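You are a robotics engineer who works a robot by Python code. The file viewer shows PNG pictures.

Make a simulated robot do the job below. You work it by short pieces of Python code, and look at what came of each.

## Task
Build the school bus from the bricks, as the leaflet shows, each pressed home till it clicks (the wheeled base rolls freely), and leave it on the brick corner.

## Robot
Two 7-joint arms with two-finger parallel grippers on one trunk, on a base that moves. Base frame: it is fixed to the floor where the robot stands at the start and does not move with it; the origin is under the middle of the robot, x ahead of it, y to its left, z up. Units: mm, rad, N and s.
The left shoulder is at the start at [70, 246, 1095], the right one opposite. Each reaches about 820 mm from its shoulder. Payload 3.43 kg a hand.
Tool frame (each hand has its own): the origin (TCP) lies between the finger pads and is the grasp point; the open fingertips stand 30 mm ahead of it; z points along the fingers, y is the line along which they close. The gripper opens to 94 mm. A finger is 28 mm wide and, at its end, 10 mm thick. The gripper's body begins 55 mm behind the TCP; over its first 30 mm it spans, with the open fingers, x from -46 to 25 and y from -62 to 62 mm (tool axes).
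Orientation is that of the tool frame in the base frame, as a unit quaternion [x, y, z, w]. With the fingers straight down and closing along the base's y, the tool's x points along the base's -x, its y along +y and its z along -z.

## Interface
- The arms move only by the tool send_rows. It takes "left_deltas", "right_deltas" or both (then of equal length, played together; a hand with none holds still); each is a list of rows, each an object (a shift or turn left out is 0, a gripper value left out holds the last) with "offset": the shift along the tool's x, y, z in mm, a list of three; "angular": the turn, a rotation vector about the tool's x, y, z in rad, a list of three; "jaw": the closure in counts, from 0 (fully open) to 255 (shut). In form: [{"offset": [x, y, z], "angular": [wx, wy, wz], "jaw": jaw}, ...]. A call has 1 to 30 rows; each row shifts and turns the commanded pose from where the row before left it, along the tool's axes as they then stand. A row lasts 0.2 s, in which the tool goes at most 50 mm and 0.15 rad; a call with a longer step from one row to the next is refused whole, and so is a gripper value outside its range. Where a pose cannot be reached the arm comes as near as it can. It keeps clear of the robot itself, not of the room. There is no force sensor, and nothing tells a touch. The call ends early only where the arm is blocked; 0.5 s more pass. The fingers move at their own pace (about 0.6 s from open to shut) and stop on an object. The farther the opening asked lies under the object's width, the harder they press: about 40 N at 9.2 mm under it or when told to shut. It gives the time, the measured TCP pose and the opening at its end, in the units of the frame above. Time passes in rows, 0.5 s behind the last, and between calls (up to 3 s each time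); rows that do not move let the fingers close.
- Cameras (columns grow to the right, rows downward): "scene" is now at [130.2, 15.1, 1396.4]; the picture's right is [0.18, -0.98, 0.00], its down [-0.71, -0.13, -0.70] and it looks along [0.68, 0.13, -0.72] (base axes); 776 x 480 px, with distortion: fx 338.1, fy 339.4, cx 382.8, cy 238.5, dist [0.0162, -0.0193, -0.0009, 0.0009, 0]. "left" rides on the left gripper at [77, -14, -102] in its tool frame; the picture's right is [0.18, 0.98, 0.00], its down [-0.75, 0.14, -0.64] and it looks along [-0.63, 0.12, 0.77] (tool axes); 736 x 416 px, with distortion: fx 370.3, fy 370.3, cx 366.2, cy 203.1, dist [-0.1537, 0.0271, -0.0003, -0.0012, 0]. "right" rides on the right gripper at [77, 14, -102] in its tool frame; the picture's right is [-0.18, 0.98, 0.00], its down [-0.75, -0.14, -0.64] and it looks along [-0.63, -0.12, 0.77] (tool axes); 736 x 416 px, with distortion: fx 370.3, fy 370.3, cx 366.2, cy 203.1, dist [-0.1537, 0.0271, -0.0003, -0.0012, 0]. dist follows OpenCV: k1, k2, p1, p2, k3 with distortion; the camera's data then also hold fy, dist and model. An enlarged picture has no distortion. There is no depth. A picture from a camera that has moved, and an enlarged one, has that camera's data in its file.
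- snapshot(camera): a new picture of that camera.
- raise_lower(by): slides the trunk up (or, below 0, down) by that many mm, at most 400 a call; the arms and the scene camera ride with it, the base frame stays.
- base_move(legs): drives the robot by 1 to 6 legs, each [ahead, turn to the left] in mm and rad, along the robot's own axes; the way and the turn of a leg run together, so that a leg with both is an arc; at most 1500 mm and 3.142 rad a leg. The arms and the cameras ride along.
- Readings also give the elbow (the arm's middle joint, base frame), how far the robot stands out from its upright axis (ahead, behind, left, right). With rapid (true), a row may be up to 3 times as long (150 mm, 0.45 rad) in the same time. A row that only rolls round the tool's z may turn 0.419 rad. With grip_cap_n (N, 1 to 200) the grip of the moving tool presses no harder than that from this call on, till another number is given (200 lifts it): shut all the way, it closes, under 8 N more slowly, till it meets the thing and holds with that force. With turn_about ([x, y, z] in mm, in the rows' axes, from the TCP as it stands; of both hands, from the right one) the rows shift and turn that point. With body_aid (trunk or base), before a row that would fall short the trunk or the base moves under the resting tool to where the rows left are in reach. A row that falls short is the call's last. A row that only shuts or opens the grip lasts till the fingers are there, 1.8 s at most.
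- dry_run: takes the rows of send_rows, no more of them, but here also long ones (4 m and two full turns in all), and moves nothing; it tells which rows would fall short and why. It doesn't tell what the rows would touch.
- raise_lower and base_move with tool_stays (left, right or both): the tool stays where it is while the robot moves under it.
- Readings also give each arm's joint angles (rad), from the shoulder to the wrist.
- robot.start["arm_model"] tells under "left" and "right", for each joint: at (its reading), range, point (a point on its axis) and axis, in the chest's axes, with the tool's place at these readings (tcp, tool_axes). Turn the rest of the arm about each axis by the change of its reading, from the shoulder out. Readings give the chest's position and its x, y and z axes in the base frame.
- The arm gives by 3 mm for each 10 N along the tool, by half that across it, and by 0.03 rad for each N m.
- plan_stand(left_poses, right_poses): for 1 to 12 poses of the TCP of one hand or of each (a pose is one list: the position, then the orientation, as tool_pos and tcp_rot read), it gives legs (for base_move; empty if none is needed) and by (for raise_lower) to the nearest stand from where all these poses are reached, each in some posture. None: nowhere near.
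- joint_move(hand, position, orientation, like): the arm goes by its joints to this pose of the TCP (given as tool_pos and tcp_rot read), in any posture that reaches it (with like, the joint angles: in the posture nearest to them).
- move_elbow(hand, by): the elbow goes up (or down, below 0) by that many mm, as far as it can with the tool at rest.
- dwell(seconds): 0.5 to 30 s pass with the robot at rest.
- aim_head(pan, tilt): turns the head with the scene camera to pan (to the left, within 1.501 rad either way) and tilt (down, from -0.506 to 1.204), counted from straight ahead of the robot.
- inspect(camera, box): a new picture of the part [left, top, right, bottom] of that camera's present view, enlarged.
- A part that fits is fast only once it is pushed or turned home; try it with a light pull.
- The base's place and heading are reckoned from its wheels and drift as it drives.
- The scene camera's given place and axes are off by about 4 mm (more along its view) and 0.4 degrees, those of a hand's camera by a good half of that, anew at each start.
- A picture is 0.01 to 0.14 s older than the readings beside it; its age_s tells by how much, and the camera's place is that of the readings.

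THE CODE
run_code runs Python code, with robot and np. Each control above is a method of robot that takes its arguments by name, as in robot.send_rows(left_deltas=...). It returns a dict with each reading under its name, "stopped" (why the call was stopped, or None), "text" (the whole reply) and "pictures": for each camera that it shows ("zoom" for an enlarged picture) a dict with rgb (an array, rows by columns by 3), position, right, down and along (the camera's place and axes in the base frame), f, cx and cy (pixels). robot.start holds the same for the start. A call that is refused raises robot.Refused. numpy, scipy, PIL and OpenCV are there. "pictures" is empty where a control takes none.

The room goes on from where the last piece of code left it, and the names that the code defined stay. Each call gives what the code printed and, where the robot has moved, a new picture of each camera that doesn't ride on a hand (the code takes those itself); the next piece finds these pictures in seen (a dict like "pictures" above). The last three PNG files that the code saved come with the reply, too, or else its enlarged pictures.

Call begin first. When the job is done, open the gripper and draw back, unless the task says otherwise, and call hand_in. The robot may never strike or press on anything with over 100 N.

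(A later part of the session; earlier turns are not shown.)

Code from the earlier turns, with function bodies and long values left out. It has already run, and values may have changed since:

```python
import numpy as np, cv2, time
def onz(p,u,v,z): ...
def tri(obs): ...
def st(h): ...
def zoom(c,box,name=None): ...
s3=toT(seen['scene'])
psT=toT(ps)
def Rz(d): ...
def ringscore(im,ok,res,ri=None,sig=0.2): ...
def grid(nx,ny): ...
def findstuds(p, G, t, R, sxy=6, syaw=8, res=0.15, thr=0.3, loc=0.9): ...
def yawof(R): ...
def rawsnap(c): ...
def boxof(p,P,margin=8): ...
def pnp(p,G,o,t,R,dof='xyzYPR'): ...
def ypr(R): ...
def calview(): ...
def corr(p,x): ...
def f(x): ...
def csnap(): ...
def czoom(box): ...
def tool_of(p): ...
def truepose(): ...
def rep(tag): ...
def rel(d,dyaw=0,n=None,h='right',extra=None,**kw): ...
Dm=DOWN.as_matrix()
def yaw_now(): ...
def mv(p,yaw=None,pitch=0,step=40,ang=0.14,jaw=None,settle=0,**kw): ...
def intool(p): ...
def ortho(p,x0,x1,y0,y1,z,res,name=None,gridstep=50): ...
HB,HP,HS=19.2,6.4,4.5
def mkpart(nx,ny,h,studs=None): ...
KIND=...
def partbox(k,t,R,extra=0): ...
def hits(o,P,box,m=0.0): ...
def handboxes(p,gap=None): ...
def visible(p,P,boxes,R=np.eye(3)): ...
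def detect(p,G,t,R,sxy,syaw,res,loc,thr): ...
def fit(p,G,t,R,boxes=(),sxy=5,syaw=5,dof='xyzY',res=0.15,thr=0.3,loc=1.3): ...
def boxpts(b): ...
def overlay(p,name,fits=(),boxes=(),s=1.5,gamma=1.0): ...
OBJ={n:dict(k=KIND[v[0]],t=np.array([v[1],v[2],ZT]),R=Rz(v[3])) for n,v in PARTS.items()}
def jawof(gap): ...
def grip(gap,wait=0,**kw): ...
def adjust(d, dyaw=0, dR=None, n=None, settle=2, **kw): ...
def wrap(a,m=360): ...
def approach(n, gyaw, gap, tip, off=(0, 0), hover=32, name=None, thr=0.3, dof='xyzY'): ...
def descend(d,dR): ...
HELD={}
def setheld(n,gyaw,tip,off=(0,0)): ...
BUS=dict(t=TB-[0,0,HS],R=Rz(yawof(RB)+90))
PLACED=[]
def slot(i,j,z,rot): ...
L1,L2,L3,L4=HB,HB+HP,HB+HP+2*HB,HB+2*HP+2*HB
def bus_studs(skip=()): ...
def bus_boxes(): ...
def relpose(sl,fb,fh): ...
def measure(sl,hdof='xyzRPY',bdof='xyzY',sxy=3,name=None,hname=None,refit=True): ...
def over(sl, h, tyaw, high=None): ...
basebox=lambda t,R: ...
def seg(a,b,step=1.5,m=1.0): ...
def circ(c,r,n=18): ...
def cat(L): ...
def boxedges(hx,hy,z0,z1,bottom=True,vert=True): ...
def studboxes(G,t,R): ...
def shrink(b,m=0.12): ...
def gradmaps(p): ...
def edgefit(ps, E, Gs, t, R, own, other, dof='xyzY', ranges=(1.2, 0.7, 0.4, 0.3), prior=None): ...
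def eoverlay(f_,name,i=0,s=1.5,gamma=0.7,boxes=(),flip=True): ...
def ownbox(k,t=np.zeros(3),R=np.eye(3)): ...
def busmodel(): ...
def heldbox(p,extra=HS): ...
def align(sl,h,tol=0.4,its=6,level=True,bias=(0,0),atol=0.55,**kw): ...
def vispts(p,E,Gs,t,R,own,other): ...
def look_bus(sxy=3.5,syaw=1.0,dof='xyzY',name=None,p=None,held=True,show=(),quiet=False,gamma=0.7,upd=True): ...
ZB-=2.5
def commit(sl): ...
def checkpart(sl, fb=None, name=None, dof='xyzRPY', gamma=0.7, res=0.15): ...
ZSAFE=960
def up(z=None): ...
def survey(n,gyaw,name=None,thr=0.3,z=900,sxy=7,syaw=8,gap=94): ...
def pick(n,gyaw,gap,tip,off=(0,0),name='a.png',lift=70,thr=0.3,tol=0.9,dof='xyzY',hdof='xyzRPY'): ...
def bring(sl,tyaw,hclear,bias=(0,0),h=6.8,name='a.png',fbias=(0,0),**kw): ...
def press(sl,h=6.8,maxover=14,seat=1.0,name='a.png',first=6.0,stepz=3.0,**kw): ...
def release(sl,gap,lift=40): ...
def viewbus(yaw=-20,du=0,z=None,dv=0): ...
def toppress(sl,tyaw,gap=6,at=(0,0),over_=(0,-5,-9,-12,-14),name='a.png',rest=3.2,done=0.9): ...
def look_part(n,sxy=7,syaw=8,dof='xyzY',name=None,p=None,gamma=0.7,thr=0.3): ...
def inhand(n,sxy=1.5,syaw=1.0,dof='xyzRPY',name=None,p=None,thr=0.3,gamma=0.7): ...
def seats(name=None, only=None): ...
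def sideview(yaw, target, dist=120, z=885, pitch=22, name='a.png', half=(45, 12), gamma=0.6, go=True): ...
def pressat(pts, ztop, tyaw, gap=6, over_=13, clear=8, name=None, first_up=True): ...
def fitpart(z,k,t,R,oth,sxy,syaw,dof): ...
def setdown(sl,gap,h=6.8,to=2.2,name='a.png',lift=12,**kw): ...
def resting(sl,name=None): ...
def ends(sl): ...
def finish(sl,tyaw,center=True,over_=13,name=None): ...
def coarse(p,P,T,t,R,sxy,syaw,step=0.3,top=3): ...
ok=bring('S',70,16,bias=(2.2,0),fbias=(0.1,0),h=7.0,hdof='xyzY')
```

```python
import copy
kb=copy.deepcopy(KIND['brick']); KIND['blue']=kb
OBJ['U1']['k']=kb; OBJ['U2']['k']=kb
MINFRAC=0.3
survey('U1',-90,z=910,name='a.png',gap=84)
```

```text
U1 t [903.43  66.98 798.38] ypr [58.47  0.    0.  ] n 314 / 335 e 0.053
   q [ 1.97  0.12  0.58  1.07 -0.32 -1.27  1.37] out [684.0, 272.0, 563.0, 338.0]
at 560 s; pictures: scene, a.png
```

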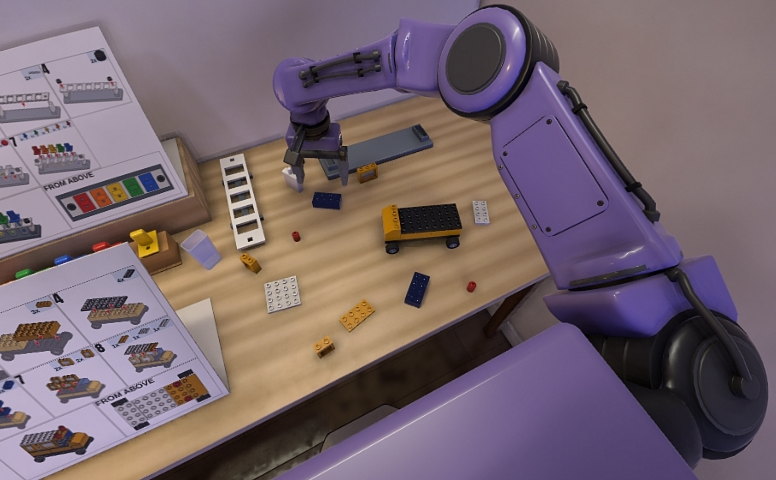

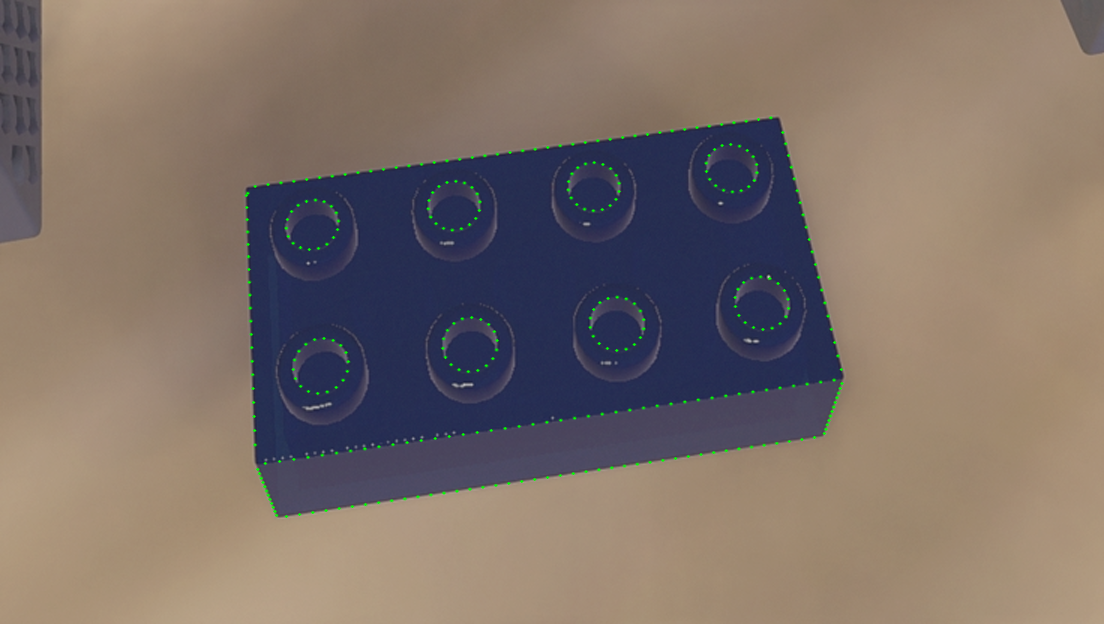

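```python
MINFRAC=0.5
f_=pick('U1',-90,78,5.0,name='b.png',hdof='xyzY')
ok=bring('U1',70,23,bias=(-2.2,0),fbias=(-0.0,0),h=7.0,hdof='xyzY')
if ok: print(press('U1',h=7.0,maxover=15,seat=-5,hdof='xyzY',stepz=4.0))
```

```text
U1 t [904.25  67.22 799.79] ypr [58.39  0.    0.  ] n 320 / 335 e 0.060
 to go [  2.79  -1.72 -30.06] turn [ 0.09 -0.11 -0.05]
U1 t [904.05  66.73 799.9 ] ypr [58.33  0.    0.  ] n 277 / 311 e 0.057
  rest [ 0.44 -1.28  0.64]
U1 in hand [-1.21 -0.07 34.42] ypr [90.04  0.    0.  ] n 217 / 248 e 0.075 gap 62.8
   q [ 2.21  0.88  0.69  1.96 -0.95 -1.31 -0.03]
U1 err [ 2.19  0.49 23.8 ] ypr [0.29 0.05 0.12] | bus n 311/414 e 0.07 [734.2  -84.59 832.43] 70.36 | hand [-0.96 -0.03 34.14] n 224 e 0.06 tcp z 916.0
U1 err [-2.11  0.47 21.99] ypr [ 0.34 -0.05  0.24] | bus n 277/387 e 0.06 [733.72 -84.75 831.65] 70.47 | hand [-0.96 -0.03 34.14]  tcp z 913.4
U1 err [-3.13 -0.98  5.15] ypr [0.36 0.14 0.17] | bus n 290/378 e 0.07 [734.25 -84.85 830.64] 70.32 | hand [-0.96 -0.03 34.14]  tcp z 895.5
U1 err [0.37 0.69 6.74] ypr [0.23 0.11 0.19] | bus n 281/384 e 0.07 [733.94 -84.76 831.99] 70.33 | hand [-0.96 -0.03 34.14]  tcp z 898.5
U1 err [-0.79 -0.26  7.62] ypr [ 0.29 -0.01  0.2 ] | bus n 286/385 e 0.07 [734.66 -86.28 830.57] 70.24 | hand [-0.96 -0.03 34.14]  tcp z 897.9
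U1 err [0.41 0.46 6.21] ypr [0.26 0.03 0.18] | bus n 292/387 e 0.07 [734.   -85.42 831.83] 70.43 | hand [-0.96 -0.03 34.14]  tcp z 897.8
U1 err [-0.47  0.31  7.58] ypr [0.27 0.03 0.25] | bus n 288/385 e 0.07 [733.54 -84.77 831.95] 70.37 | hand [-0.96 -0.03 34.14]  tcp z 899.3
U1 err [ 0.39 -0.1   6.59] ypr [0.28 0.05 0.2 ] | bus n 279/381 e 0.07 [734.47 -83.58 831.82] 70.41 | hand [-0.96 -0.03 34.14]  tcp z 898.2
aligned True
U1 err [-0.48 -0.18  3.84] ypr [ 0.31 -0.11  0.27] | bus n 298/406 e 0.07 [734.99 -83.44 832.12] 70.46 | hand [-1.07 -0.08 34.31] n 238 e 0.07 tcp z 895.9
  cmd -3.0 U1 err [-0.62 -0.16  3.84] ypr [ 0.31 -0.57  0.19] | bus n 293/394 e 0.07 [735.45 -81.98 832.16] 70.35 | hand [-1.01 -0.05 34.2 ] n 226 e 0.06 tcp z 895.8
  cmd -7.0 U1 err [-0.48 -0.16  3.76] ypr [ 0.31 -0.64  0.29] | bus n 300/422 e 0.07 [733.96 -82.49 832.14] 70.33 | hand [-1.06 -0.08 34.28] n 237 e 0.07 tcp z 895.8
  cmd -11.0 U1 err [-0.52 -0.1   3.8 ] ypr [ 0.25 -0.87  0.26] | bus n 294/372 e 0.07 [734.8  -81.45 830.82] 70.35 | hand [-1.01 -0.05 34.2 ] n 226 e 0.06 tcp z 894.4
  cmd -15.0 U1 err [0.3  0.01 0.06] ypr [ 0.05 -0.17  0.03] | bus n 326/396 e 0.07 [734.23 -82.54 830.19] 70.33 | hand [-1.02 -0.09 33.95] n 191 e 0.05 tcp z 889.8
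False
at 581 s; pictures: scene, b.png, a.png
```

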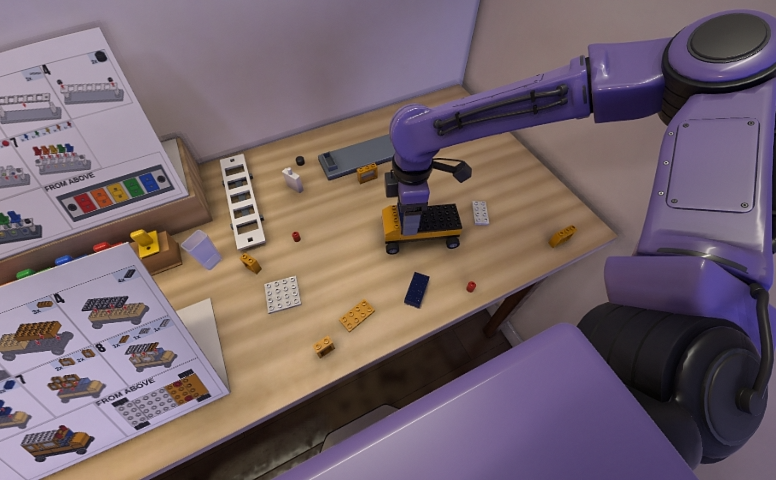

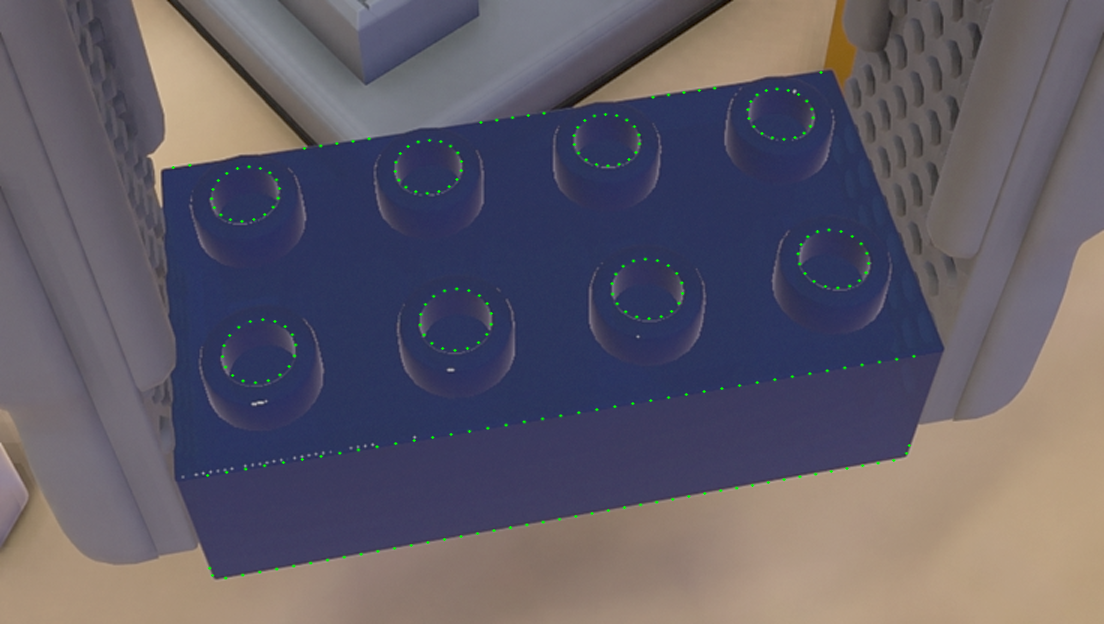

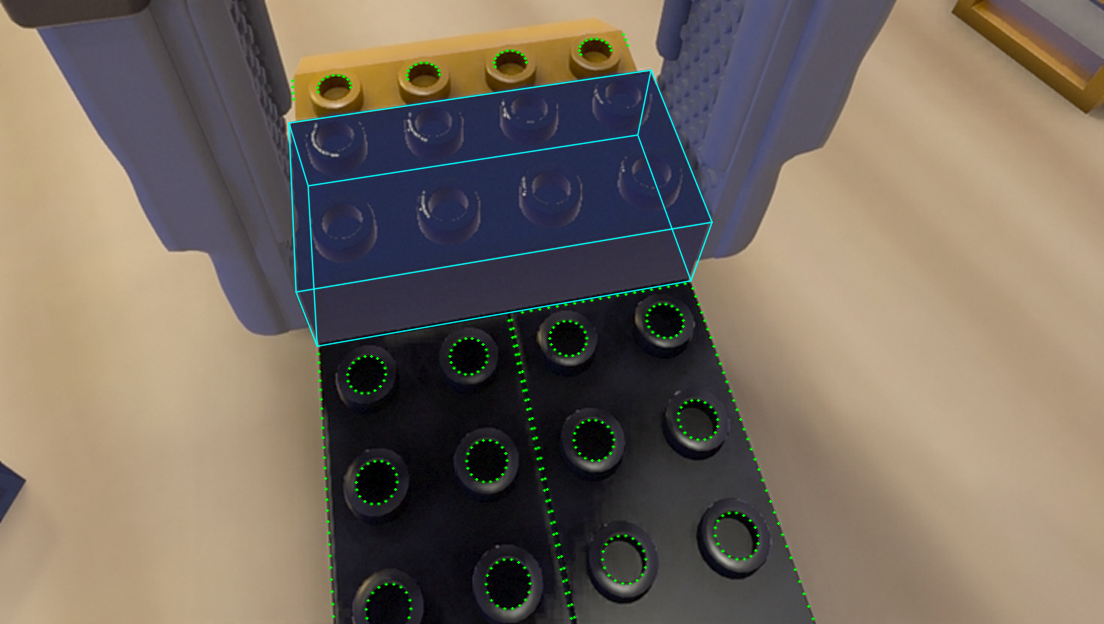

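```python
release('U1',76,lift=35)
finish('U1',70,center=False)
up(); LAST=robot.raise_lower(by=50)
ZSAFE=985
survey('U2',90,z=910,name='a.png',gap=84)
f_=pick('U2',90,78,5.0,name='b.png',hdof='xyzY'); st('right')
```

```text
** poor bus fit
Traceback (most recent call last):
  File "code72", line 3, in <module>
    finish('U1',70,center=False)
    ~~~~~~^^^^^^^^^^^^^^^^^^^^^^
  File "code60", line 21, in finish
    SKIP.discard(sl); pressat(pts,zt,tyaw,first_up=False,over_=over_,name=name)
                      ~~~~~~~^^^^^^^^^^^^^^^^^^^^^^^^^^^^^^^^^^^^^^^^^^^^^^^^^^
  File "code54", line 13, in pressat
    e,fb=tiperr(top); assert fb['good']
                             ~~^^^^^^^^
AssertionError
at 583 s; pictures: scene, 1303_zoom.png
```

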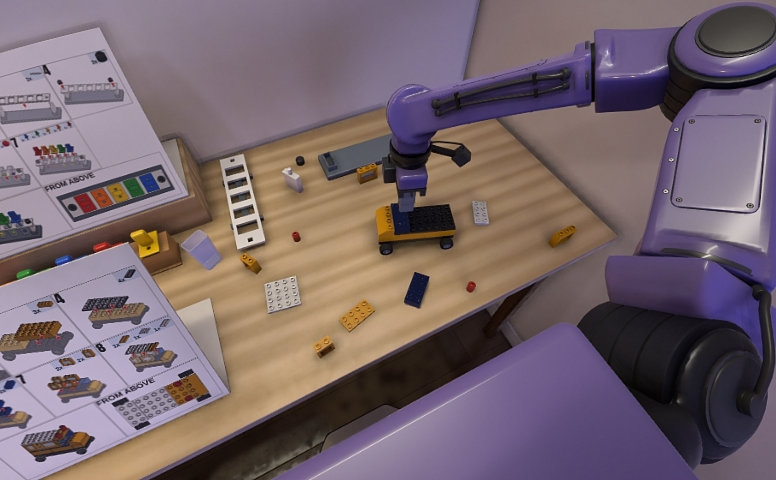

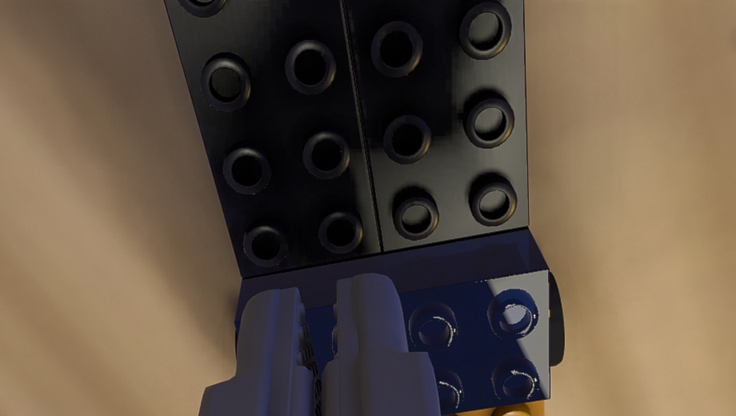

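```python
def refind(name=None,go=True,rng_=30):
    if go: up(); viewbus(-20,0,z=max(ZSAFE,ZB+max([t[2]+k['h'] for n,k,t,R in PLACED])+85))
    p=csnap(); E,G,own=busmodel(); oth=lambda p: handboxes(p)+([heldbox(p)] if HELD else [])
    t,R=BUS['t'].copy(),BUS['R']; t[2]=ZB
    P,T=vispts(p,E,G,t,R,own,oth(p)); z=czoom(boxof(p,np.vstack([t+R@[d,0,0]+P@R.T for d in(-rng_*0.6,rng_*0.6)]),6)); c=[]
    for dx in np.arange(-rng_,rng_+1,7.5): c+=coarse(z,P,T,t+R@[dx,0,0],R,4,0.6,top=0)
    c.sort(key=lambda r:-r[0]); print('scores',[(round(float(s_),3),round(float((R.T@(t_-t))[0]),1)) for s_,t_,R_ in c[:4]])
    BUS.update(t=c[0][1],R=c[0][2]); return look_bus(p=p,name=name)
fb=refind('a.png')
finish('U1',70,center=False)
```

```text
scores [(1.094, 10.7), (1.026, 11.0), (0.612, -5.2), (0.608, 26.6)]
bus [738.36 -72.85 830.15] ypr [70.36  0.    0.  ] n 1021 / 1457 e 0.075 sd [0.02 0.02 0.06]
press (np.float64(32.0), np.float64(-16.0)) from [-0.55  0.7   8.06] -> tip err [0.15 0.84 0.07] n 535 781 
press (np.float64(32.0), np.float64(16.0)) from [-0.04  0.8   8.  ] -> tip err [ 0.05  0.67 -0.04] n 467 669
at 599 s; pictures: scene, a.png
```

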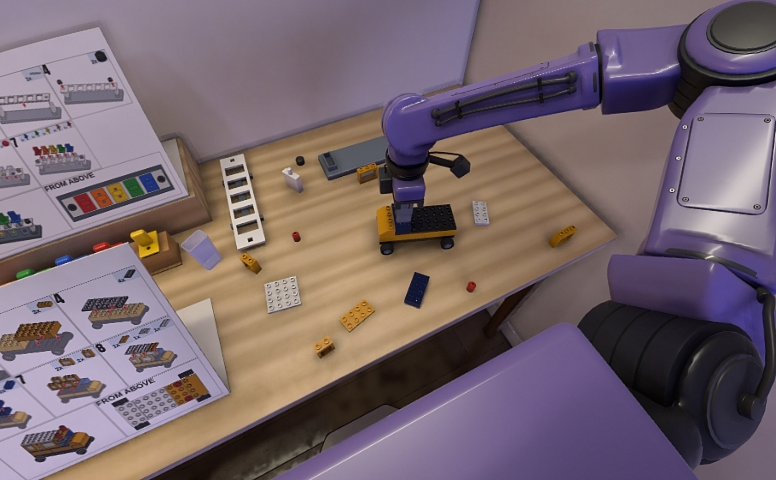

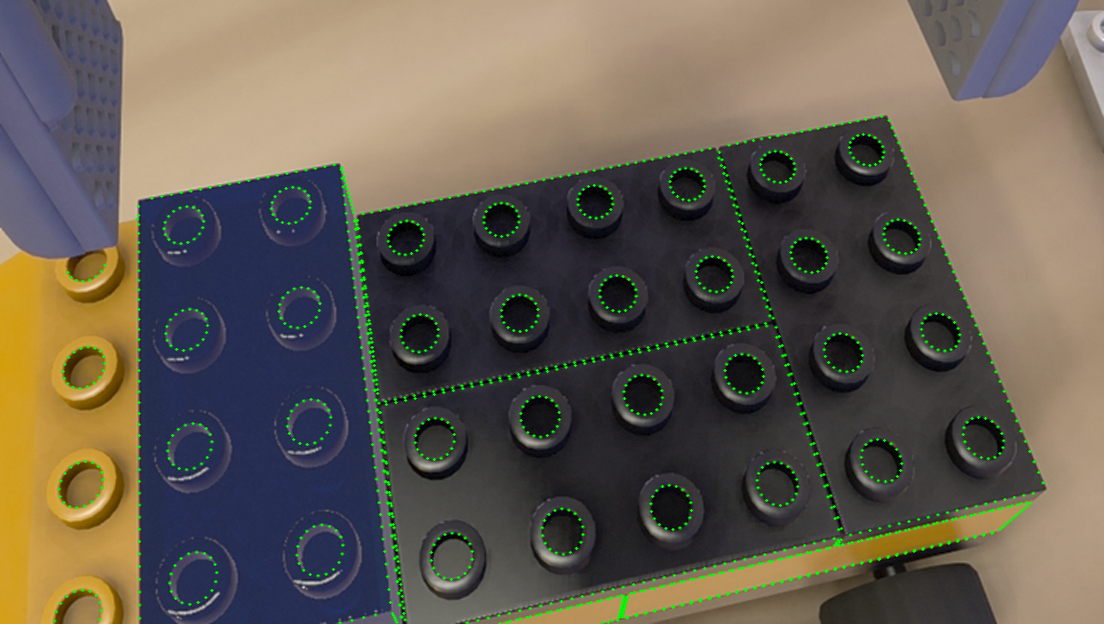

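```python
_look_bus=look_bus
def look_bus(sxy=3.5,syaw=1.0,dof='xyzY',name=None,p=None,held=True,show=(),quiet=False,gamma=0.7,upd=True):
    p=p or csnap(); t0,R0=BUS['t'].copy(),BUS['R'].copy()
    f_=_look_bus(sxy,syaw,dof,name,p,held,show,quiet,gamma,upd)
    if f_['good'] and f_['n']>0.55*f_['nv']: return f_
    E,G,own=busmodel(); oth=lambda p: handboxes(p)+([heldbox(p)] if held and HELD else []); t=t0.copy(); t[2]=ZB
    P,T=vispts(p,E,G,t,R0,own,oth(p)); z=czoom(boxof(p,t+P@R0.T,25)); c=[]
    for dx in np.arange(-22.5,23,7.5): c+=coarse(z,P,T,t+R0@[dx,0,0],R0,4,0.6,top=0)
    c.sort(key=lambda r:-r[0]); print('  wide search',[(round(float(s_),2),round(float((R0.T@(t_-t))[0]),1)) for s_,t_,R_ in c[:3]])
    keep=dict(BUS); BUS.update(t=c[0][1],R=c[0][2]); f2=_look_bus(sxy,syaw,dof,name,p,held,show,quiet,gamma,upd)
    if f2['good'] and (not f_['good'] or f2['n']/f2['nv']>f_['n']/f_['nv']): return f2
    BUS.update(keep); return f_
up(); LAST=robot.raise_lower(by=50)
ZSAFE=985
survey('U2',90,z=910,name='a.png',gap=84)
f_=pick('U2',90,78,5.0,name='b.png',hdof='xyzY'); st('right')
```

```text
U2 t [614.67 -13.85 799.22] ypr [-46.98   0.     0.  ] n 311 / 335 e 0.056
   q [ 2.25  0.89  0.5   2.4  -1.37 -1.09  0.85] out [465.0, 272.0, 563.0, 539.0]
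U2 t [614.79 -12.69 799.34] ypr [-46.89   0.     0.  ] n 322 / 335 e 0.057
 to go [  1.46   1.87 -30.62] turn [ 0.04  0.02 -0.13]
U2 t [614.7  -12.99 800.55] ypr [-46.87   0.     0.  ] n 296 / 311 e 0.069
  rest [-0.27  0.06  0.46]
U2 in hand [-0.08 -0.12 34.41] ypr [-90.16   0.     0.  ] n 252 / 269 e 0.066 gap 62.9
right pos [615.64 -13.45 905.4 ] yaw,pitch,roll [42.81  0.16 -0.04] gap 62.9 q [ 2.24  0.88  0.5   2.39 -1.36 -1.08  0.85] chest z 1197.6
at 609 s; pictures: scene, a.png, b.png
```

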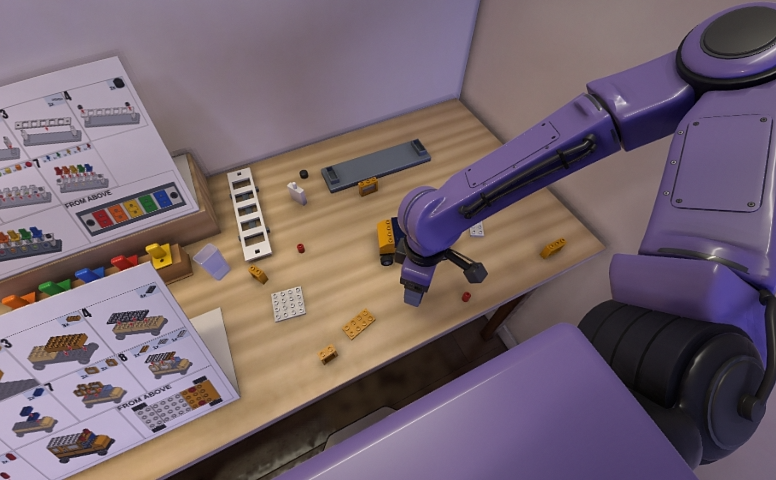

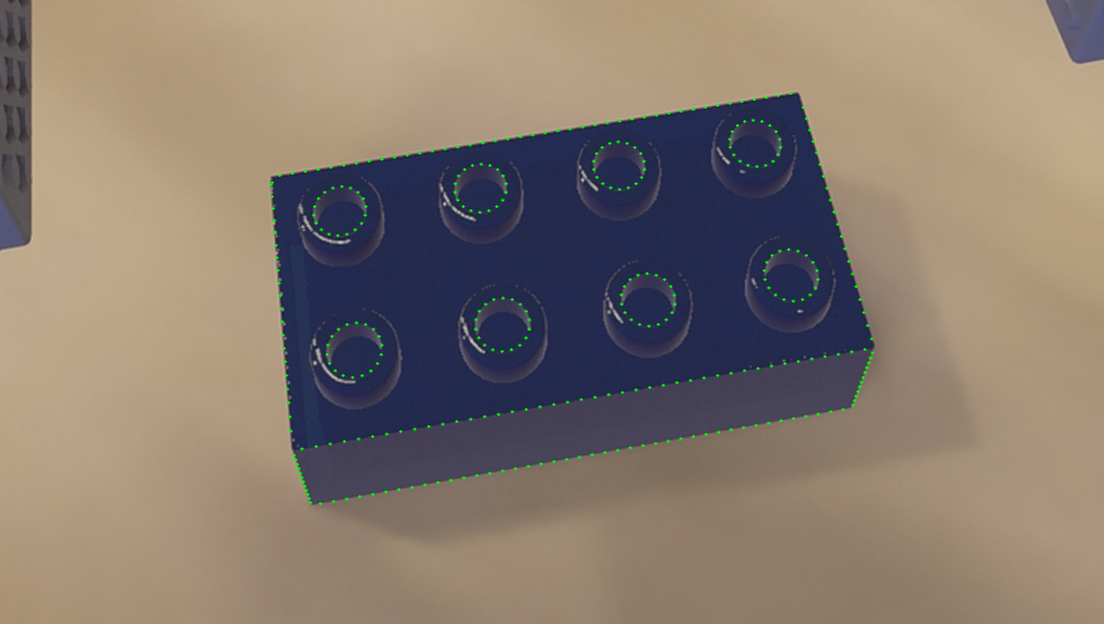

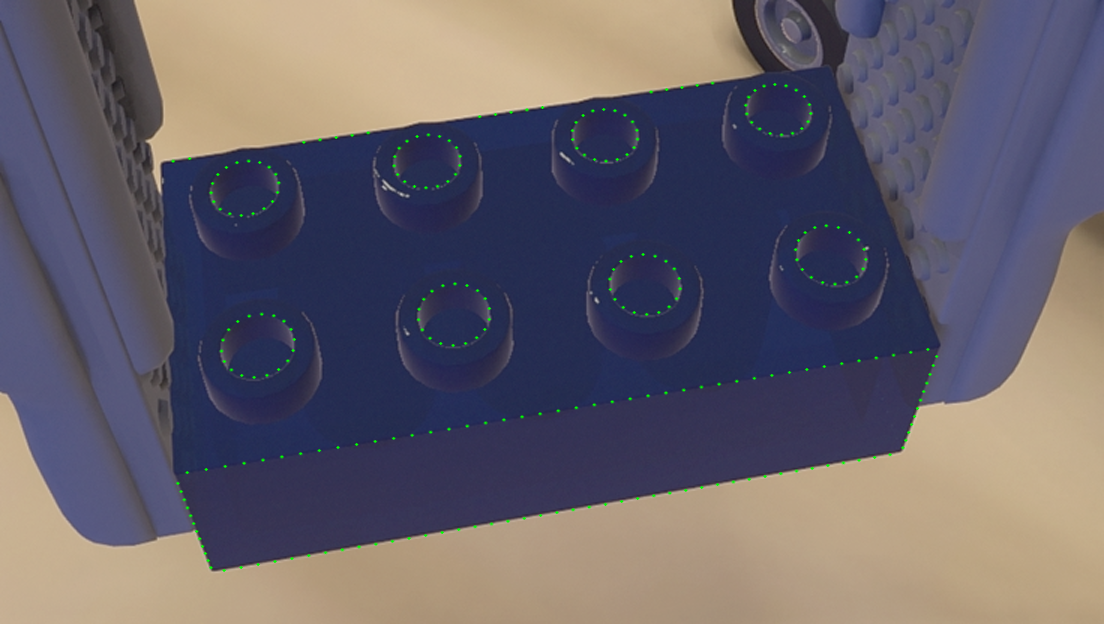

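```python
def touch(sl,h=7.0,to=1.0,fbias=(0,0),tries=5,lat=0.5,zin=3.45,name='a.png',**kw):
    for k_ in range(tries):
        adjust([0,0,to-h],n=2); e,a,fb=measure(sl,name=name,**kw)
        if fb['good'] and (np.abs(e[:2]-fbias).max()<lat and e[2]<zin+0.6 or e[2]<zin-0.4): return True,e
        print('  retry'); adjust([0,0,h-to],n=2)
        if not align(sl,h,its=8,bias=fbias,**dict(kw,refit=False)): break
    return False,e
def push(sl,cmd,levels,name='a.png',back=-1.0,**kw):
    for c in levels:
        adjust([0,0,c-cmd],n=2); cmd=c; print('  cmd %.1f'%cmd,end=' '); e,a,fb=measure(sl,name=name,**kw)
        if LAST['stopped']: cmd=e[2]; break
    adjust([0,0,np.clip(e[2],0,4)-cmd+back],n=3); return e
fbz=(0.3,0)
ok=bring('U2',70,14,fbias=fbz,h=7.0,hdof='xyzY')
if ok:
    ok,e=touch('U2',fbias=fbz,hdof='xyzY')
    if ok: e=push('U2',1.0,(-6,-11,-15),hdof='xyzY')
```

```text
q [ 2.08  0.83  0.7   1.92 -1.04 -1.21 -0.02]
U2 err [ 1.21  1.39 13.35] ypr [ 0.05 -0.1   0.23] | bus n 343/429 e 0.07 [737.83 -74.04 832.01] 70.65 | hand [ 0.01 -0.1  34.29] n 254 e 0.06 tcp z 924.5
U2 err [ 1.22 -0.68 13.75] ypr [ 0.1  -0.08  0.34] | bus n 341/480 e 0.07 [737.68 -73.68 830.86] 70.58 | hand [ 0.01 -0.1  34.29]  tcp z 923.7
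U2 err [ 0.34  0.19 13.68] ypr [ 0.07 -0.09  0.29] | bus n 344/443 e 0.07 [736.81 -74.35 830.76] 70.68 | hand [ 0.01 -0.1  34.29]  tcp z 923.5
U2 err [ 0.45 -0.09  6.82] ypr [ 0.06 -0.03  0.36] | bus n 352/441 e 0.08 [737.08 -73.55 830.33] 70.61 | hand [ 0.01 -0.1  34.29]  tcp z 916.2
aligned True
U2 err [ 1.34 -0.29  3.75] ypr [ 0.08  0.03 -0.05] | bus n 344/421 e 0.08 [737.98 -73.83 831.43] 70.57 | hand [ 0.04 -0.1  34.27] n 259 e 0.06 tcp z 914.2
  retry
U2 err [ 1.06 -0.16  7.16] ypr [ 0.1  -0.01  0.26] | bus n 351/446 e 0.08 [737.19 -73.79 832.29] 70.61 | hand [ 0.04 -0.1  34.27]  tcp z 918.5
U2 err [ 0.77 -0.6   7.3 ] ypr [ 0.08 -0.01  0.27] | bus n 343/443 e 0.08 [737.06 -73.74 832.16] 70.62 | hand [ 0.04 -0.1  34.27]  tcp z 918.5
U2 err [-0.24  0.6   7.18] ypr [ 0.08 -0.09  0.32] | bus n 354/456 e 0.08 [737.45 -74.14 831.66] 70.52 | hand [ 0.04 -0.1  34.27]  tcp z 917.9
U2 err [-0.22  0.58  7.08] ypr [ 0.1  -0.08  0.33] | bus n 342/429 e 0.07 [737.4  -74.15 831.76] 70.50 | hand [ 0.04 -0.1  34.27]  tcp z 917.9
U2 err [-0.26 -0.54  6.86] ypr [ 0.07 -0.01  0.32] | bus n 349/437 e 0.07 [737.21 -74.29 832.38] 70.60 | hand [ 0.04 -0.1  34.27]  tcp z 918.3
U2 err [0.95 0.38 6.82] ypr [ 0.04 -0.06  0.2 ] | bus n 349/444 e 0.08 [737.68 -74.72 831.21] 70.51 | hand [ 0.04 -0.1  34.27]  tcp z 917.1
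U2 err [ 0.2  -0.71  7.49] ypr [ 0.06 -0.06  0.26] | bus n 350/438 e 0.07 [737.13 -74.32 831.64] 70.51 | hand [ 0.04 -0.1  34.27]  tcp z 918.2
U2 err [0.15 0.22 7.29] ypr [ 0.05 -0.05  0.28] | bus n 350/441 e 0.07 [738.51 -73.71 833.11] 70.62 | hand [ 0.04 -0.1  34.27]  tcp z 919.5
U2 err [ 0.3  -0.17  2.98] ypr [-0.06 -0.15  0.08] | bus n 354/443 e 0.08 [737.71 -74.38 832.21] 70.50 | hand [ 0.05 -0.1  34.26] n 259 e 0.06 tcp z 914.3
  cmd -6.0 U2 err [ 0.29 -0.18  2.45] ypr [-0.04 -0.29 -0.21] | bus n 352/442 e 0.08 [738.55 -72.37 830.41] 70.60 | hand [ 0.04 -0.1  34.26] n 256 e 0.06 tcp z 911.9
  cmd -11.0 U2 err [ 0.23 -0.17 -0.18] ypr [-0.07 -0.22 -0.12] | bus n 310/403 e 0.08 [738.14 -72.11 831.89] 70.60 | hand [ 0.1  -0.09 34.18] n 215 e 0.06 tcp z 910.7
  cmd -15.0 U2 err [ 0.24 -0.12 -0.27] ypr [-0.03 -0.18 -0.12] | bus n 313/415 e 0.08 [739.12 -71.35 831.11] 70.61 | hand [ 0.09 -0.09 34.21] n 215 e 0.06 tcp z 909.8
at 628 s; pictures: scene, a.png
```

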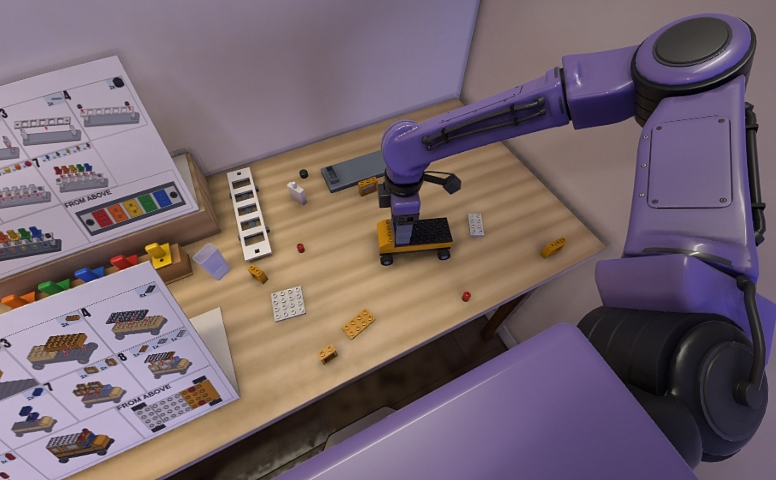

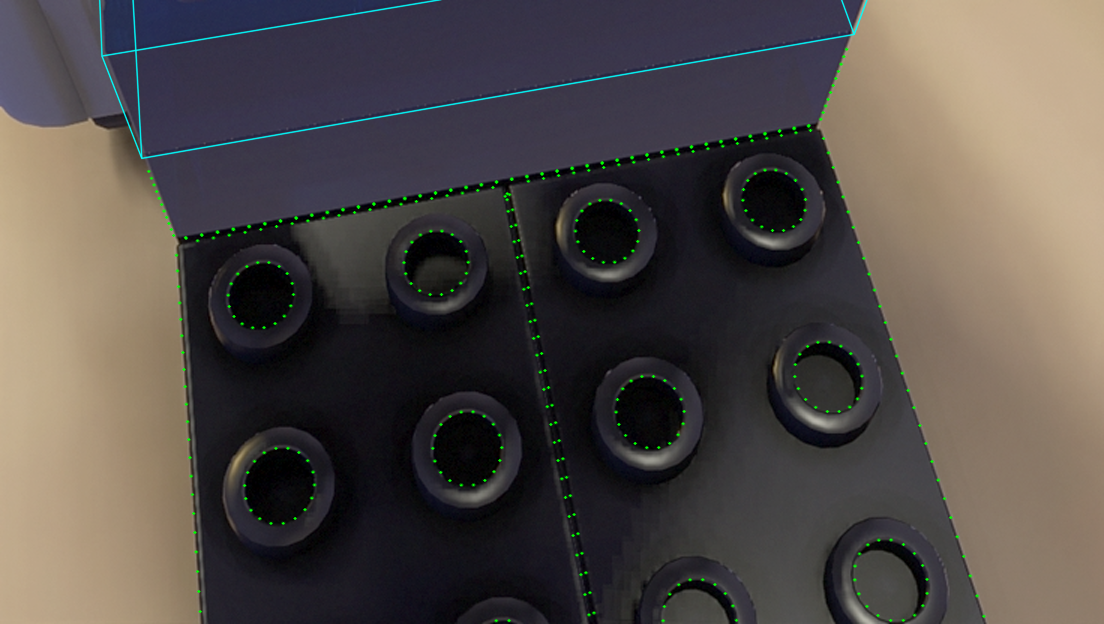

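```python
release('U2',76,lift=35)
finish('U2',70,center=False)
z=sideview(160,(30,-32,44),dist=80,z=925,pitch=20,half=(45,22),name='a.png',gamma=0.5)
zs=zoom('scene',[130,225,290,320],'b.png')
```

```text
press (np.float64(32.0), np.float64(-16.0)) from [-0.71  0.21  8.39] -> tip err [-0.46 -0.13  0.05] n 483 719 
press (np.float64(32.0), np.float64(16.0)) from [0.5  0.36 8.29] -> tip err [ 1.01  1.27 -0.07] n 489 701
at 645 s; pictures: scene, a.png, b.png
```

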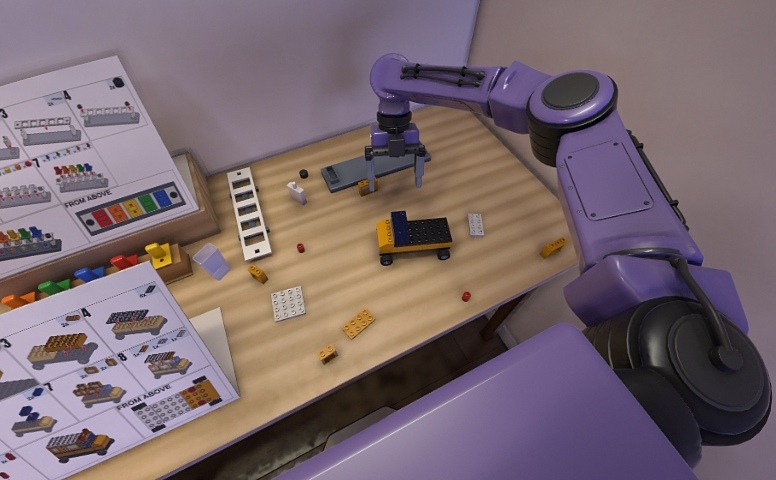

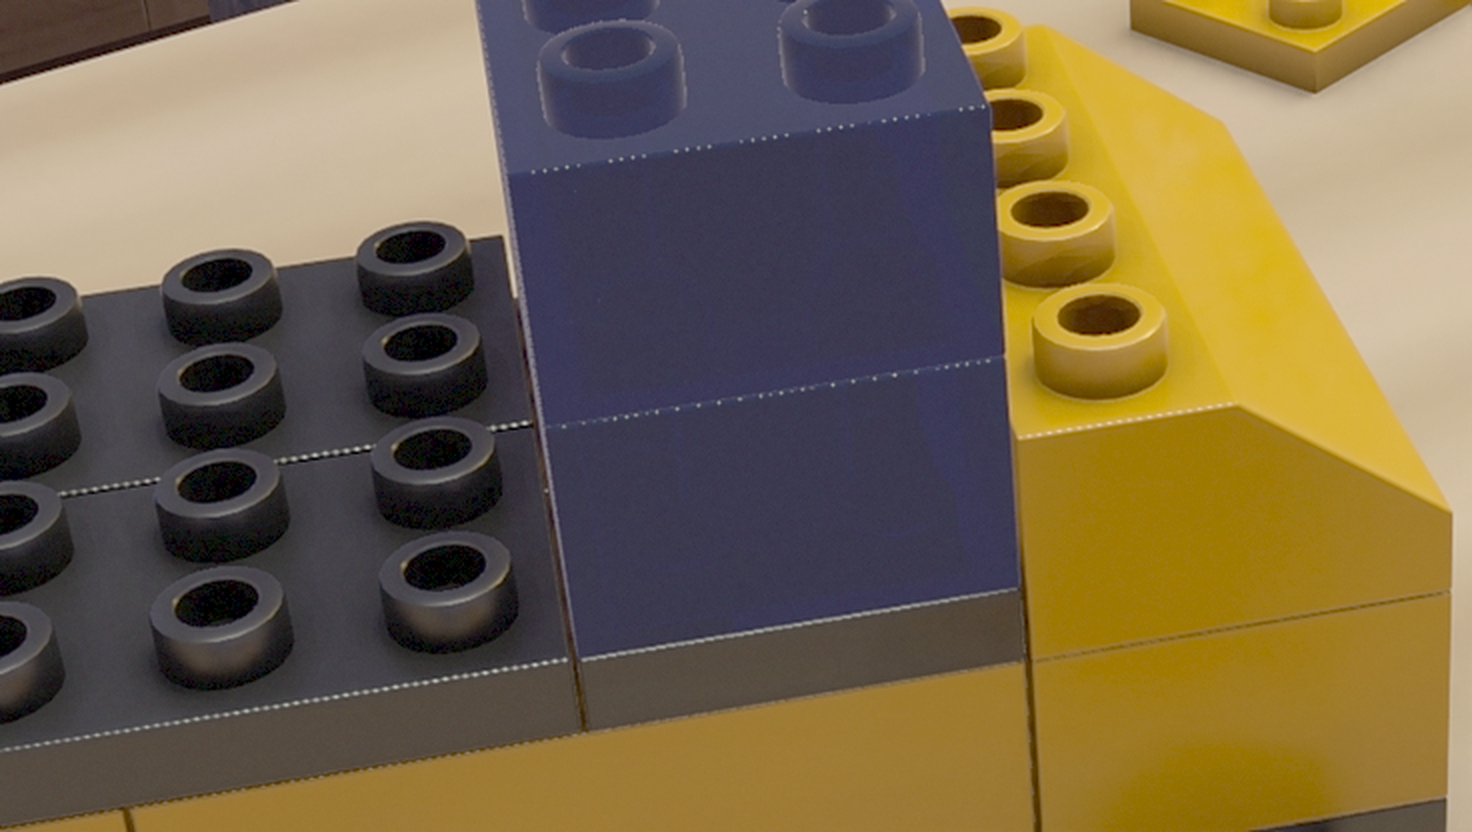

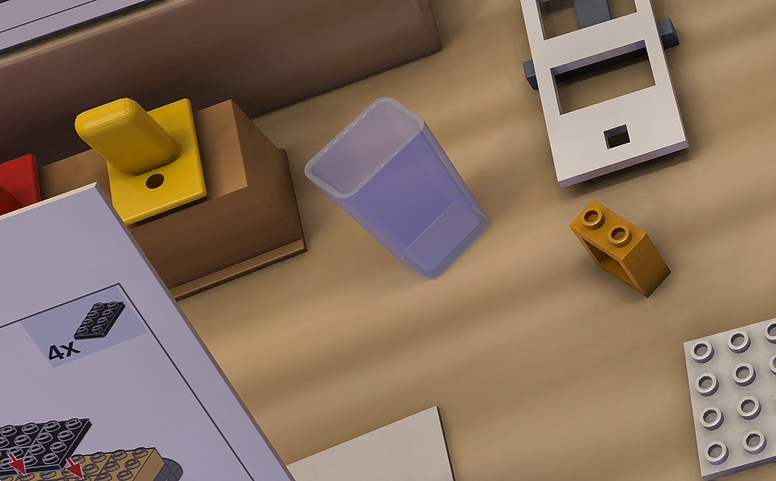

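```python
b0=onz(zs,446,240,800); print('mould base',b0)
for zt in (870,880,890,900): print(zt,onz(zs,365,147,zt),[onz(zs,u,v,zt)[:2].round(0) for u,v in [(385,97),(424,122),(345,198),(305,170)]])
print('window top',onz(zs,606,226,842.9), 'leaflet corner',tri([(zs,95,183),(s3,429,153),(psT,139,142)]))
survey('V2a',90,z=925,name='a.png',gap=60,syaw=12)
```

```text
mould base [863.7  343.77 800.  ]
870 [876.16 348.2  870.  ] [array([898., 336.]), array([878., 323.]), array([854., 360.]), array([876., 373.])]
880 [868.29 345.26 880.  ] [array([890., 333.]), array([870., 320.]), array([847., 357.]), array([868., 370.])]
890 [860.41 342.32 890.  ] [array([882., 330.]), array([862., 318.]), array([839., 354.]), array([860., 367.])]
900 [852.54 339.39 900.  ] [array([874., 327.]), array([854., 315.]), array([832., 351.]), array([852., 363.])]
window top [810.63 268.18 842.9 ] leaflet corner (array([ 745.15,  357.91, 1067.62]), [array([ 16.3, -14.2]), array([-0.6, -0.4]), array([-2.2,  1.2])])
V2a t [586.53 191.13 799.19] ypr [-80.5   0.    0. ] n 193 / 202 e 0.071
   q [ 2.4  -0.12  0.78  2.17 -0.79 -0.62  1.55] out [464.0, 272.0, 563.0, 309.0]
at 652 s; pictures: scene, a.png
```

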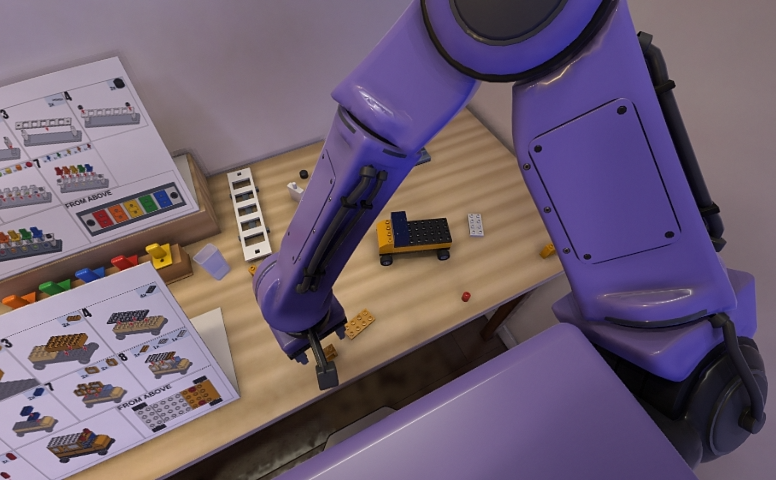

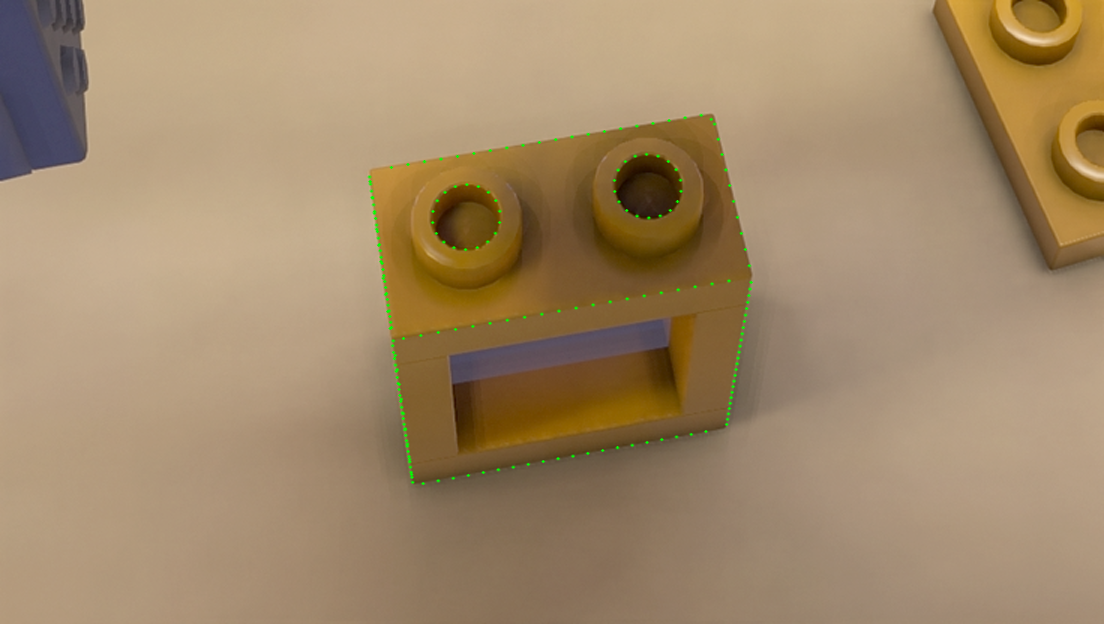

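```python
f_=pick('V2a',90,46,18.0,name='b.png',hdof='xyzY'); inhand('V2a',name='b.png')
fbz=(0,0)
ok=bring('Wa',-20,14,fbias=fbz,h=7.0,hdof='xyzRPY')
if ok:
    ok,e=touch('Wa',to=2.2,fbias=fbz,hdof='xyzRPY')
    if ok: e=push('Wa',2.2,(-1,-4,-8),hdof='xyzRPY')
```

```text
V2a t [586.1  191.91 799.61] ypr [-80.7   0.    0. ] n 165 / 176 e 0.058
 to go [ -0.89   1.33 -34.54] turn [ 0.18 -0.02 -0.24]
V2a t [585.44 191.44 800.08] ypr [-81.08   0.     0.  ] n 127 / 160 e 0.061
  rest [0.31 0.99 1.43]
V2a t [585.53 191.77 799.06] ypr [-80.93   0.     0.  ] n 122 / 165 e 0.065
  rest [ 0.06 -0.14  0.36]
V2a in hand [-0.34 -0.04 48.1 ] ypr [-90.55   0.    -0.  ] n 73 / 87 e 0.052 gap 30.9
V2a in hand [-0.43 -0.15 48.39] ypr [-91.73  -2.4   -0.48] n 79 / 114 e 0.065 gap 30.9
   q [ 2.39  0.79  0.23  1.91 -0.89 -0.95  1.12]
  wide search [(0.97, -0.7), (0.47, -16.9), (0.45, 15.2)]
Wa err [ 2.29  0.99 15.99] ypr [0.35 2.65 0.02] | bus n 657/1210 e 0.08 [737.76 -72.3  831.93] 70.43 | hand [-0.03 -0.12 47.53] n 80 e 0.07 tcp z 921.1
  wide search [(1.0, -0.7), (0.48, 15.2), (0.47, -16.9)]
Wa err [-0.17  0.71 12.99] ypr [-0.11  0.06  0.1 ] | bus n 609/1176 e 0.08 [738.05 -73.28 831.51] 70.56 | hand [-0.03 -0.12 47.53]  tcp z 917.6
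  wide search [(0.85, 0.5), (0.46, 16.1), (0.41, -16.0)]
Wa err [-1.48  1.79  5.97] ypr [-0.06 -0.02  0.14] | bus n 651/1224 e 0.09 [738.5  -73.47 832.36] 70.49 | hand [-0.03 -0.12 47.53]  tcp z 911.4
  wide search [(0.9, -0.1), (0.47, 15.8), (0.44, -16.3)]
Wa err [ 0.26 -0.6   6.56] ypr [-0.1   0.06  0.28] | bus n 592/1184 e 0.08 [737.92 -73.81 832.09] 70.50 | hand [-0.03 -0.12 47.53]  tcp z 911.7
  wide search [(0.97, -0.1), (0.47, 16.1), (0.45, -16.0)]
Wa err [0.37 0.43 7.59] ypr [-0.07 -0.04  0.17] | bus n 631/1211 e 0.08 [737.05 -73.55 831.1 ] 70.54 | hand [-0.03 -0.12 47.53]  tcp z 911.8
  wide search [(0.88, 0.8), (0.44, 16.4), (0.43, -15.4)]
Wa err [0.31 0.32 6.4 ] ypr [-0.13 -0.08  0.02] | bus n 608/1158 e 0.08 [737.67 -73.39 832.09] 70.70 | hand [-0.03 -0.12 47.53]  tcp z 911.6
aligned True
  wide search [(0.97, 0.2), (0.47, 16.1), (0.45, -16.0)]
Wa err [-0.12  0.04  3.89] ypr [ 0.04 -0.05 -0.01] | bus n 613/1187 e 0.08 [738.06 -73.33 831.24] 70.34 | hand [ 0.16 -0.05 47.12] n 77 e 0.07 tcp z 907.8
  cmd -1.0   wide search [(0.94, -1.6), (0.49, 14.3), (0.45, -17.8)]
Wa err [ 0.11 -0.53  0.64] ypr [ 1.36 -2.97 -0.1 ] | bus n 621/1202 e 0.08 [738.23 -75.31 831.35] 70.32 | hand [-0.45  0.1  48.34] n 81 e 0.06 tcp z 905.9
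  cmd -4.0   wide search [(0.98, 2.0), (0.49, 17.9), (0.46, -14.2)]
Wa err [-0.43 -1.87 -0.7 ] ypr [ 0.86 -2.1  -1.27] | bus n 592/1210 e 0.08 [737.54 -72.95 830.76] 70.51 | hand [-1.77 -0.53 48.98] n 62 e 0.05 tcp z 904.6
  cmd -8.0   ** poor bus fit
  wide search [(0.65, 0.8), (0.48, 3.5), (0.41, -15.1)]
  ** poor bus fit
Wa err [-1.76 -1.1  -1.09] ypr [ 1.12 -2.13 -1.37] | bus n 352/1209 e 0.08 [739.45 -70.99 831.63] 70.38 | hand [-1.91 -0.58 49.08] n 61 e 0.05 tcp z 905.2
at 672 s; pictures: scene, b.png, a.png
```

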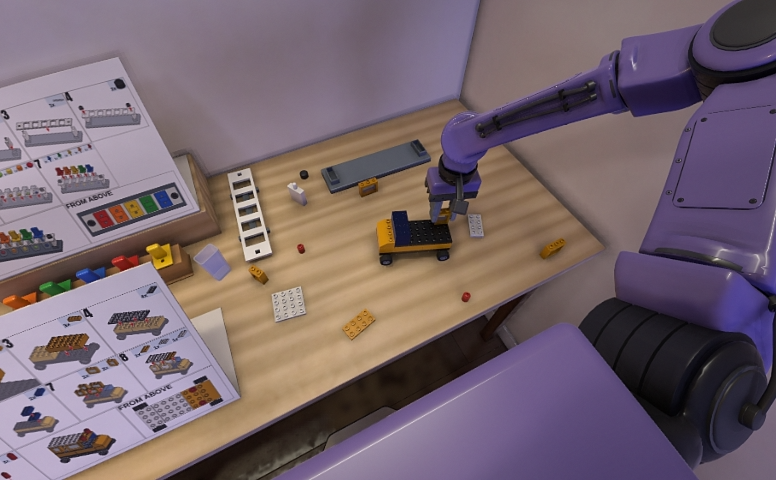

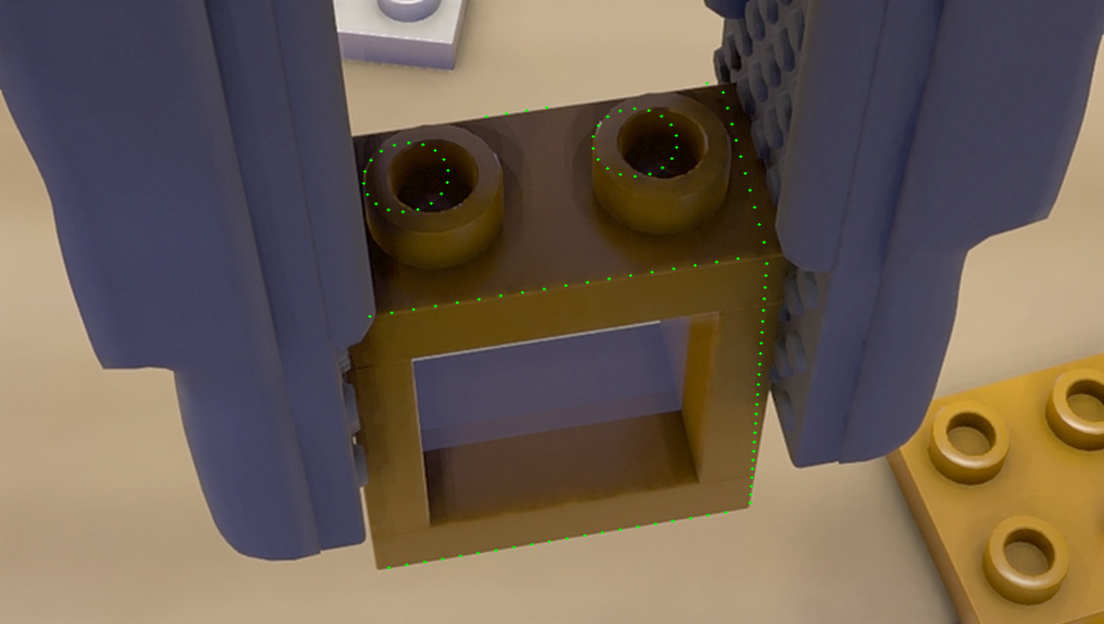

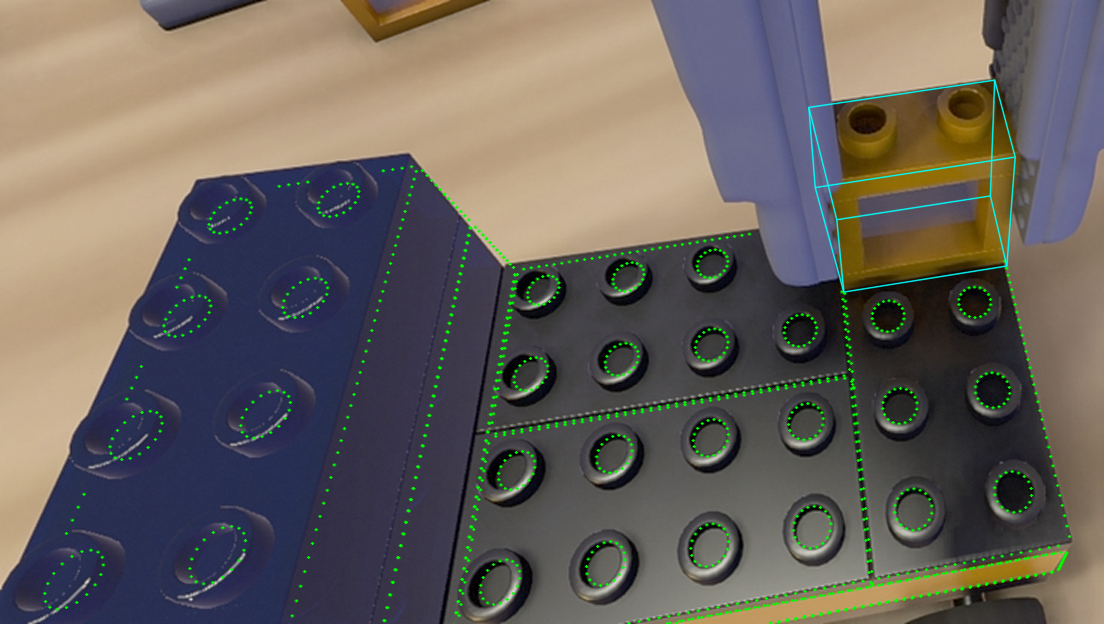

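```python
st('right')
release('Wa',40,lift=45)
fb=refind('a.png')
z=sideview(160,(-60,-32,40),dist=80,z=930,pitch=20,half=(45,26),name='b.png',gamma=0.55)
```

```text
right pos [ 739.28 -143.78  906.  ] yaw,pitch,roll [-18.    -0.34   2.52] gap 30.9 q [ 2.35  0.84  0.23  1.89 -0.93 -0.9   1.08] chest z 1198.7
scores [(1.079, 0.8), (0.582, 16.7), (0.526, -15.1), (0.462, -31.0)]
bus [738.87 -72.66 830.69] ypr [70.66  0.    0.  ] n 963 / 1555 e 0.073 sd [0.02 0.02 0.07]
at 682 s; pictures: scene, a.png, b.png
```

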